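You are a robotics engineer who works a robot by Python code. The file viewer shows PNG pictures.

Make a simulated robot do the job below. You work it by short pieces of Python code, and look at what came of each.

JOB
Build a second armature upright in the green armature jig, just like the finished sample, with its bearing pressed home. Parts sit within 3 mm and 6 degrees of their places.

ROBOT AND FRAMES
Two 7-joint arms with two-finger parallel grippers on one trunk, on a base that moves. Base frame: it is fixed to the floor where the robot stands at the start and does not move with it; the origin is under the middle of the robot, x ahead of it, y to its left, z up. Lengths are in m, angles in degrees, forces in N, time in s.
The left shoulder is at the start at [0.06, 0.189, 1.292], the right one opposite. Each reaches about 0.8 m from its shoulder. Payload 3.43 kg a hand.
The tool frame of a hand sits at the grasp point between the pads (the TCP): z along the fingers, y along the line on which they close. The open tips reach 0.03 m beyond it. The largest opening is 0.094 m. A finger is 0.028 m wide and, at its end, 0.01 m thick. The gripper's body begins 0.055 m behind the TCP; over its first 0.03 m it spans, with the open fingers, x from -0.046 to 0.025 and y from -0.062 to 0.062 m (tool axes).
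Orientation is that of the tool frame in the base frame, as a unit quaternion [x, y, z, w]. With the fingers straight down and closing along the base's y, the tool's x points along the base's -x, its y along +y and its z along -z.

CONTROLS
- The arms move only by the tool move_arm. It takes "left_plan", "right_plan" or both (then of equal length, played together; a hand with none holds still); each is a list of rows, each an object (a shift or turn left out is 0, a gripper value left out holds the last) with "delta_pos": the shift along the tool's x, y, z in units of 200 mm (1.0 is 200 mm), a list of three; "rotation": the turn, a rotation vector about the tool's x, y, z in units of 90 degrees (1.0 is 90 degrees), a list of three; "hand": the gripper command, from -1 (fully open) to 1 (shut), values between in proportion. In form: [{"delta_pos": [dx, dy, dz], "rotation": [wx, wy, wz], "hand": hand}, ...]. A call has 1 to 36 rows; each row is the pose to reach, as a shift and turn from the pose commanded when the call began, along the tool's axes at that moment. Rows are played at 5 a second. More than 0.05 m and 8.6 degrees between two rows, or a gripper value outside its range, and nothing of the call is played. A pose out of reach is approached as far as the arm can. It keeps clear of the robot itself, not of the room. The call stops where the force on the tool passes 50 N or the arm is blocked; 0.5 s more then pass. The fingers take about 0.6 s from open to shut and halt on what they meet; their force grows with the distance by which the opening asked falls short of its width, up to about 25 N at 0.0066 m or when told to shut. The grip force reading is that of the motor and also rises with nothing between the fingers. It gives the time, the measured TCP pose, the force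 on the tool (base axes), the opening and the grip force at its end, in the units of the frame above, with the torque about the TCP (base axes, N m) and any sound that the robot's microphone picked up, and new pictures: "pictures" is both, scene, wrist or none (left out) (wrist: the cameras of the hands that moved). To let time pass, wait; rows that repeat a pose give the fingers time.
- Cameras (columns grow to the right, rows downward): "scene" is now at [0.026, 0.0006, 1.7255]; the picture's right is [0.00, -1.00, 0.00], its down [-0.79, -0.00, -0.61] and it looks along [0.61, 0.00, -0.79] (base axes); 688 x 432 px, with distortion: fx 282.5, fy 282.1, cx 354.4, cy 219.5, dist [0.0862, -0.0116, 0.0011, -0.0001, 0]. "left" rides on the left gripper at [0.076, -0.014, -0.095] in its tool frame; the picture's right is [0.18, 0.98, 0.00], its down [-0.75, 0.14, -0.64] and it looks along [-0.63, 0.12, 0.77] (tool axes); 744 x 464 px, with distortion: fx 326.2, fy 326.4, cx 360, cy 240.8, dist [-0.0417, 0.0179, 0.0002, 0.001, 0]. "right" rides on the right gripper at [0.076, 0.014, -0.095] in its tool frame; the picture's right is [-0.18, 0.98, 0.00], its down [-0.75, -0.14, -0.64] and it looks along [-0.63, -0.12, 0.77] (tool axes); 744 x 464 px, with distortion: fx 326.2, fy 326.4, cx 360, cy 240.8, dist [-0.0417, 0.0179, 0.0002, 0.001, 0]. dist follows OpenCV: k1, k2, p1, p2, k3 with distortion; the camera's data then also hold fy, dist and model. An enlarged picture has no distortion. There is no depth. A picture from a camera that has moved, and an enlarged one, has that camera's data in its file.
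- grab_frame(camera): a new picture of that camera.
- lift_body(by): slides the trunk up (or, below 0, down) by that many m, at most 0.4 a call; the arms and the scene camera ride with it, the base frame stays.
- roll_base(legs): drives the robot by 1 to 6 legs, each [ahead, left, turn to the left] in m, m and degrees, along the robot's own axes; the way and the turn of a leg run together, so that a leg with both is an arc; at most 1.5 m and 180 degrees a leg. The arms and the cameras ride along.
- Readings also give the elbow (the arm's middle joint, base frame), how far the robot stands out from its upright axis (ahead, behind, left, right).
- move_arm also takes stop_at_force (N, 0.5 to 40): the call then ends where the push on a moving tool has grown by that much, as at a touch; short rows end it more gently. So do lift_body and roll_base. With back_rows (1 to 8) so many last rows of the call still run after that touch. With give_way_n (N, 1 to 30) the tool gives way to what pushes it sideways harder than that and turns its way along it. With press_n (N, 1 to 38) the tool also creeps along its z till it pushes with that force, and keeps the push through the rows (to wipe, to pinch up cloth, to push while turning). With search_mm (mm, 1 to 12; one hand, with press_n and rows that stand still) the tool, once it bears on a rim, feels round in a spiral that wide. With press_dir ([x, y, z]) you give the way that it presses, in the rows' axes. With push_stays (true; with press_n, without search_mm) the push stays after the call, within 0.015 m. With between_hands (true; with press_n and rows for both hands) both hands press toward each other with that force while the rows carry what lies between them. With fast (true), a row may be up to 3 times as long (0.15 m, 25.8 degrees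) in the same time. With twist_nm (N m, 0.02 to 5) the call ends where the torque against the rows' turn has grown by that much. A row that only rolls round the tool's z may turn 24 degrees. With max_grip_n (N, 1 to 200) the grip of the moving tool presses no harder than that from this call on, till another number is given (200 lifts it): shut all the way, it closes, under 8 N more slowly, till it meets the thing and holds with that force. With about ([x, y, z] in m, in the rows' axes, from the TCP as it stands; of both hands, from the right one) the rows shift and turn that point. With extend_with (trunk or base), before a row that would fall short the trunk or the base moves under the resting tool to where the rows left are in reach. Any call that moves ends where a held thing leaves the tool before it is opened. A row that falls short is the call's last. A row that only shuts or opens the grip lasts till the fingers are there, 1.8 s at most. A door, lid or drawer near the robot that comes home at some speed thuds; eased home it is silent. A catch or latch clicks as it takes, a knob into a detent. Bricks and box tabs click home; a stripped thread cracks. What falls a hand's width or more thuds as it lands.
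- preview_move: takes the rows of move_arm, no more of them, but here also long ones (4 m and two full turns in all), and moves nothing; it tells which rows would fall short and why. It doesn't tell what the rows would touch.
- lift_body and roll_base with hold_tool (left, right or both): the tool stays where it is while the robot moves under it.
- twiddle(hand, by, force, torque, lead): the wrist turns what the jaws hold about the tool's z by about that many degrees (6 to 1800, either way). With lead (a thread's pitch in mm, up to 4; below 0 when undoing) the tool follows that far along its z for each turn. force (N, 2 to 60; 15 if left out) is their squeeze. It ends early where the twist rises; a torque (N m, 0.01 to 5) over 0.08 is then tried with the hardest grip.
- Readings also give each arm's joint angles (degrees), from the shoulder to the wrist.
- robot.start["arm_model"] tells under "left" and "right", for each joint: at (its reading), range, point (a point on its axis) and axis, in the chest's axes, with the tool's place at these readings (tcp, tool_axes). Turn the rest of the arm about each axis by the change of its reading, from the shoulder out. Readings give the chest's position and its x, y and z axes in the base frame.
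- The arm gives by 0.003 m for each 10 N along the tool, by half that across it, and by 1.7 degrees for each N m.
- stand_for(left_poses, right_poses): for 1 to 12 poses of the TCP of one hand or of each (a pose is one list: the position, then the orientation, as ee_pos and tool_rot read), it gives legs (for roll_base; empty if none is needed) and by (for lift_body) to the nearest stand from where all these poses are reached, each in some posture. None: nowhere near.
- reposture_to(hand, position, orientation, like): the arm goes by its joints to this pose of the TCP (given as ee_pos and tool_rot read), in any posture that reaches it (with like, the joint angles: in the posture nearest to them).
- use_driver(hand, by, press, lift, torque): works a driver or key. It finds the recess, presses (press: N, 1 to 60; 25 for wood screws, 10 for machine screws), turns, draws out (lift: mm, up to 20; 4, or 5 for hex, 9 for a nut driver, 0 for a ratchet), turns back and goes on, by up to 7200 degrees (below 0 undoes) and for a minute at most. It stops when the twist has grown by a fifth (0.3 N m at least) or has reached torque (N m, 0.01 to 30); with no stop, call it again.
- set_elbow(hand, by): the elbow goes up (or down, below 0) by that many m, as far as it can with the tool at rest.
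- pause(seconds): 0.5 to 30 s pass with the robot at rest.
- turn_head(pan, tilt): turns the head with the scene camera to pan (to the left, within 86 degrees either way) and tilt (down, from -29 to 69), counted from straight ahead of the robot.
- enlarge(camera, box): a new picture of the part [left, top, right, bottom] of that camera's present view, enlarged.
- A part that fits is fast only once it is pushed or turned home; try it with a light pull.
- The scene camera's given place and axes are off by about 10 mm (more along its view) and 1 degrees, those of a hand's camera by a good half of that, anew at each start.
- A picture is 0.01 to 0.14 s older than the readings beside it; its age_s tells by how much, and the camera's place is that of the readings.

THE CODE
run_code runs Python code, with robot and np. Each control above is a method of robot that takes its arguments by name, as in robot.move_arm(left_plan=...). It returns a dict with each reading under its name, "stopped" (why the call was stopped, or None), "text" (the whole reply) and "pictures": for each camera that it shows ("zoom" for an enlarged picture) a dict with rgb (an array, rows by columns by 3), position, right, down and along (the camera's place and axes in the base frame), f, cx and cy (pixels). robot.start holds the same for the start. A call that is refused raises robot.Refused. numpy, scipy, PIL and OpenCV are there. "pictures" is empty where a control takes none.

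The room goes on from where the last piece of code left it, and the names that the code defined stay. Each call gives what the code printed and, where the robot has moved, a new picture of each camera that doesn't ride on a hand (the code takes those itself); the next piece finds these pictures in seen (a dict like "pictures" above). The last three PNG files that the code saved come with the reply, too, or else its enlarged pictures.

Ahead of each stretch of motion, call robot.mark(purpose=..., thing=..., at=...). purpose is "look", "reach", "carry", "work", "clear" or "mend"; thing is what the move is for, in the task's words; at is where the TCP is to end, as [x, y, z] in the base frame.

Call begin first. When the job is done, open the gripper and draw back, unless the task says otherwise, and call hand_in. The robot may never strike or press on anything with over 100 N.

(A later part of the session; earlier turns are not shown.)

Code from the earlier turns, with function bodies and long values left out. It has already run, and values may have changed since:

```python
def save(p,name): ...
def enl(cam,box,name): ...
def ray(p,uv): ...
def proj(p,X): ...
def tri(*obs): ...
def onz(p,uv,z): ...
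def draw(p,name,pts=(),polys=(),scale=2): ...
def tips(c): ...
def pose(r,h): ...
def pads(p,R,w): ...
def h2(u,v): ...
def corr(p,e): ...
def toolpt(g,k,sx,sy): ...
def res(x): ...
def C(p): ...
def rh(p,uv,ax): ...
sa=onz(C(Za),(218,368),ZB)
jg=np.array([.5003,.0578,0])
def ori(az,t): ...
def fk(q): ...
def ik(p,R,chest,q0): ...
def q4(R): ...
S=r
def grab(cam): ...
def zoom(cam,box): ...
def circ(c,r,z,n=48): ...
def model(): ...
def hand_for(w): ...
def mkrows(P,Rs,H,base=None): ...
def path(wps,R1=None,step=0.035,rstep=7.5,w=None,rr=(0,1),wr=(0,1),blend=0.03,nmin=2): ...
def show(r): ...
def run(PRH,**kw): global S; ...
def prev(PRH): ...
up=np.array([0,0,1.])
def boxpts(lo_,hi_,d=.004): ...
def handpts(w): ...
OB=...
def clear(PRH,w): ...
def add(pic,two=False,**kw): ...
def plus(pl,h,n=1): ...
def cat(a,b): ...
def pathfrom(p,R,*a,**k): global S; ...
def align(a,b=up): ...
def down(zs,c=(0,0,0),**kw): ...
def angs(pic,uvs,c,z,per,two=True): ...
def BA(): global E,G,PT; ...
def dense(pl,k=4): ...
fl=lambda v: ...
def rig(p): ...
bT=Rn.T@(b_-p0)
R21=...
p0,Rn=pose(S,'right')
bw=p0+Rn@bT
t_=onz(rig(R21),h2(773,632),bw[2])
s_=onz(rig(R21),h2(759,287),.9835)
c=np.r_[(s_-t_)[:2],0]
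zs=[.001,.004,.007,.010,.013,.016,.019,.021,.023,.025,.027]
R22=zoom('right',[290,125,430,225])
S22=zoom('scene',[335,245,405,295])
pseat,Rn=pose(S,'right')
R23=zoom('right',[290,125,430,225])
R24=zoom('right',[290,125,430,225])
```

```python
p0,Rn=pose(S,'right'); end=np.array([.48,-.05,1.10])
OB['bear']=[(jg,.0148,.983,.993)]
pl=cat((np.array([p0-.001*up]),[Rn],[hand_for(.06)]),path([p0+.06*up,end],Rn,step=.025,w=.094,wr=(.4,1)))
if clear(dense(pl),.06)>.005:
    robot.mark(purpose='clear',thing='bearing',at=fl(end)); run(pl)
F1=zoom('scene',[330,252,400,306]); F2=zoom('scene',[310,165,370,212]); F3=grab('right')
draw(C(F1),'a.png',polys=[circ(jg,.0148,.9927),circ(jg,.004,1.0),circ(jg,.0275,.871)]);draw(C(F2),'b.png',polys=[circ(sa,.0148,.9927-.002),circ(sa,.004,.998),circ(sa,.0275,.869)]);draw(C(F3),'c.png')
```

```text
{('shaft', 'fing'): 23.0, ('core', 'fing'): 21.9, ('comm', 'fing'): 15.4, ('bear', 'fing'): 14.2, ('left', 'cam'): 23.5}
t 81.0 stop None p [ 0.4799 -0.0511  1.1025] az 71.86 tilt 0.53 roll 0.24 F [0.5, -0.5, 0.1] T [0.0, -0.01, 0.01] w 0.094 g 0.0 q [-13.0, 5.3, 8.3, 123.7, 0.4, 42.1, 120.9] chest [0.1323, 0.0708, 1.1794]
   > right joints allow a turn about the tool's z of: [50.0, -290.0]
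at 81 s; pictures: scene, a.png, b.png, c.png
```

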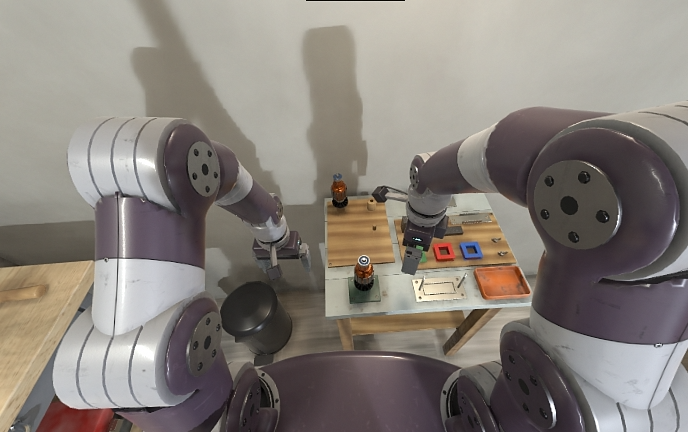

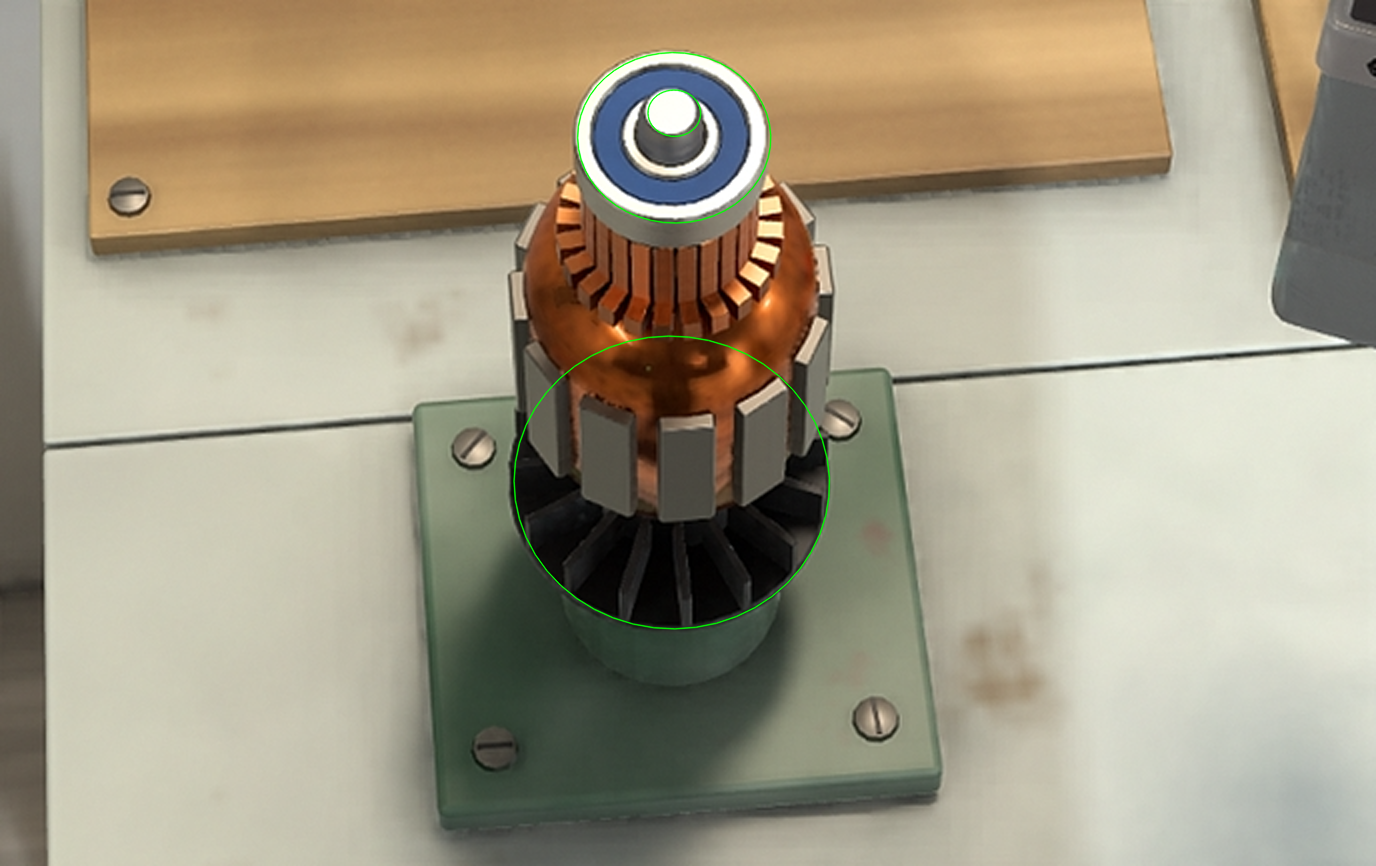

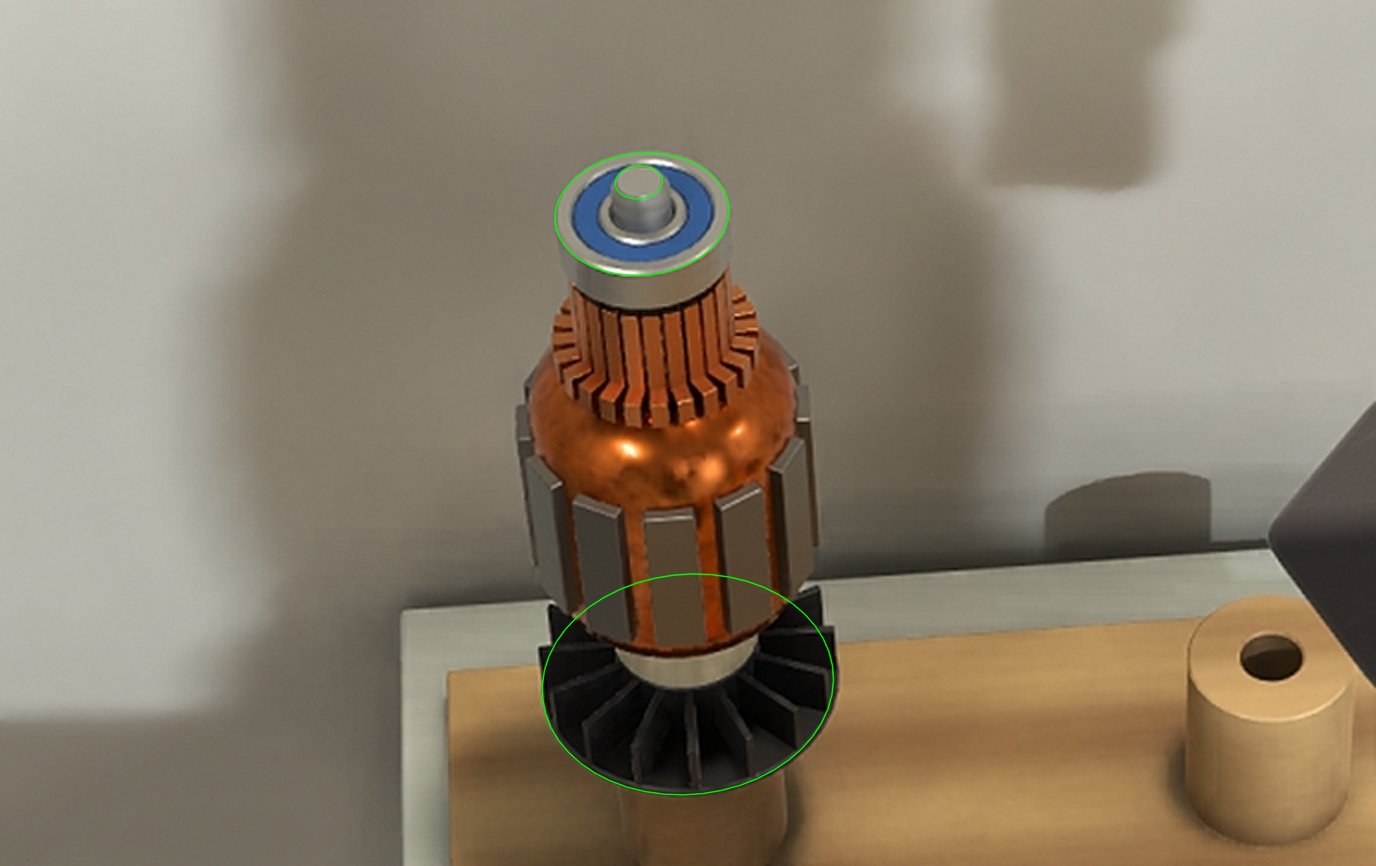

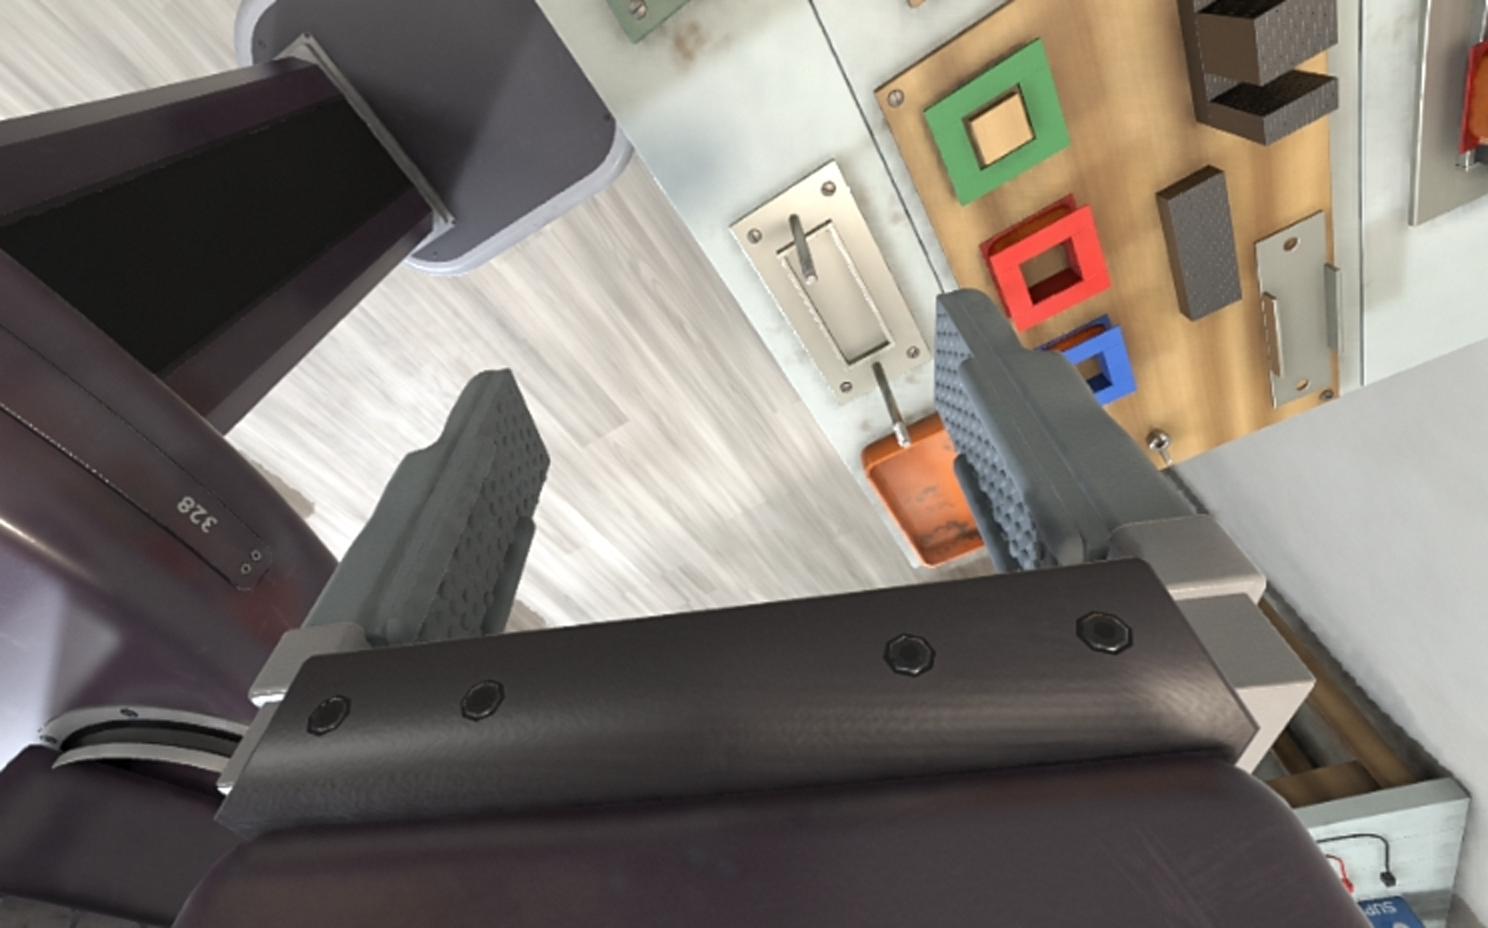

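Request:
hand_in()

```text
Handed in.
```

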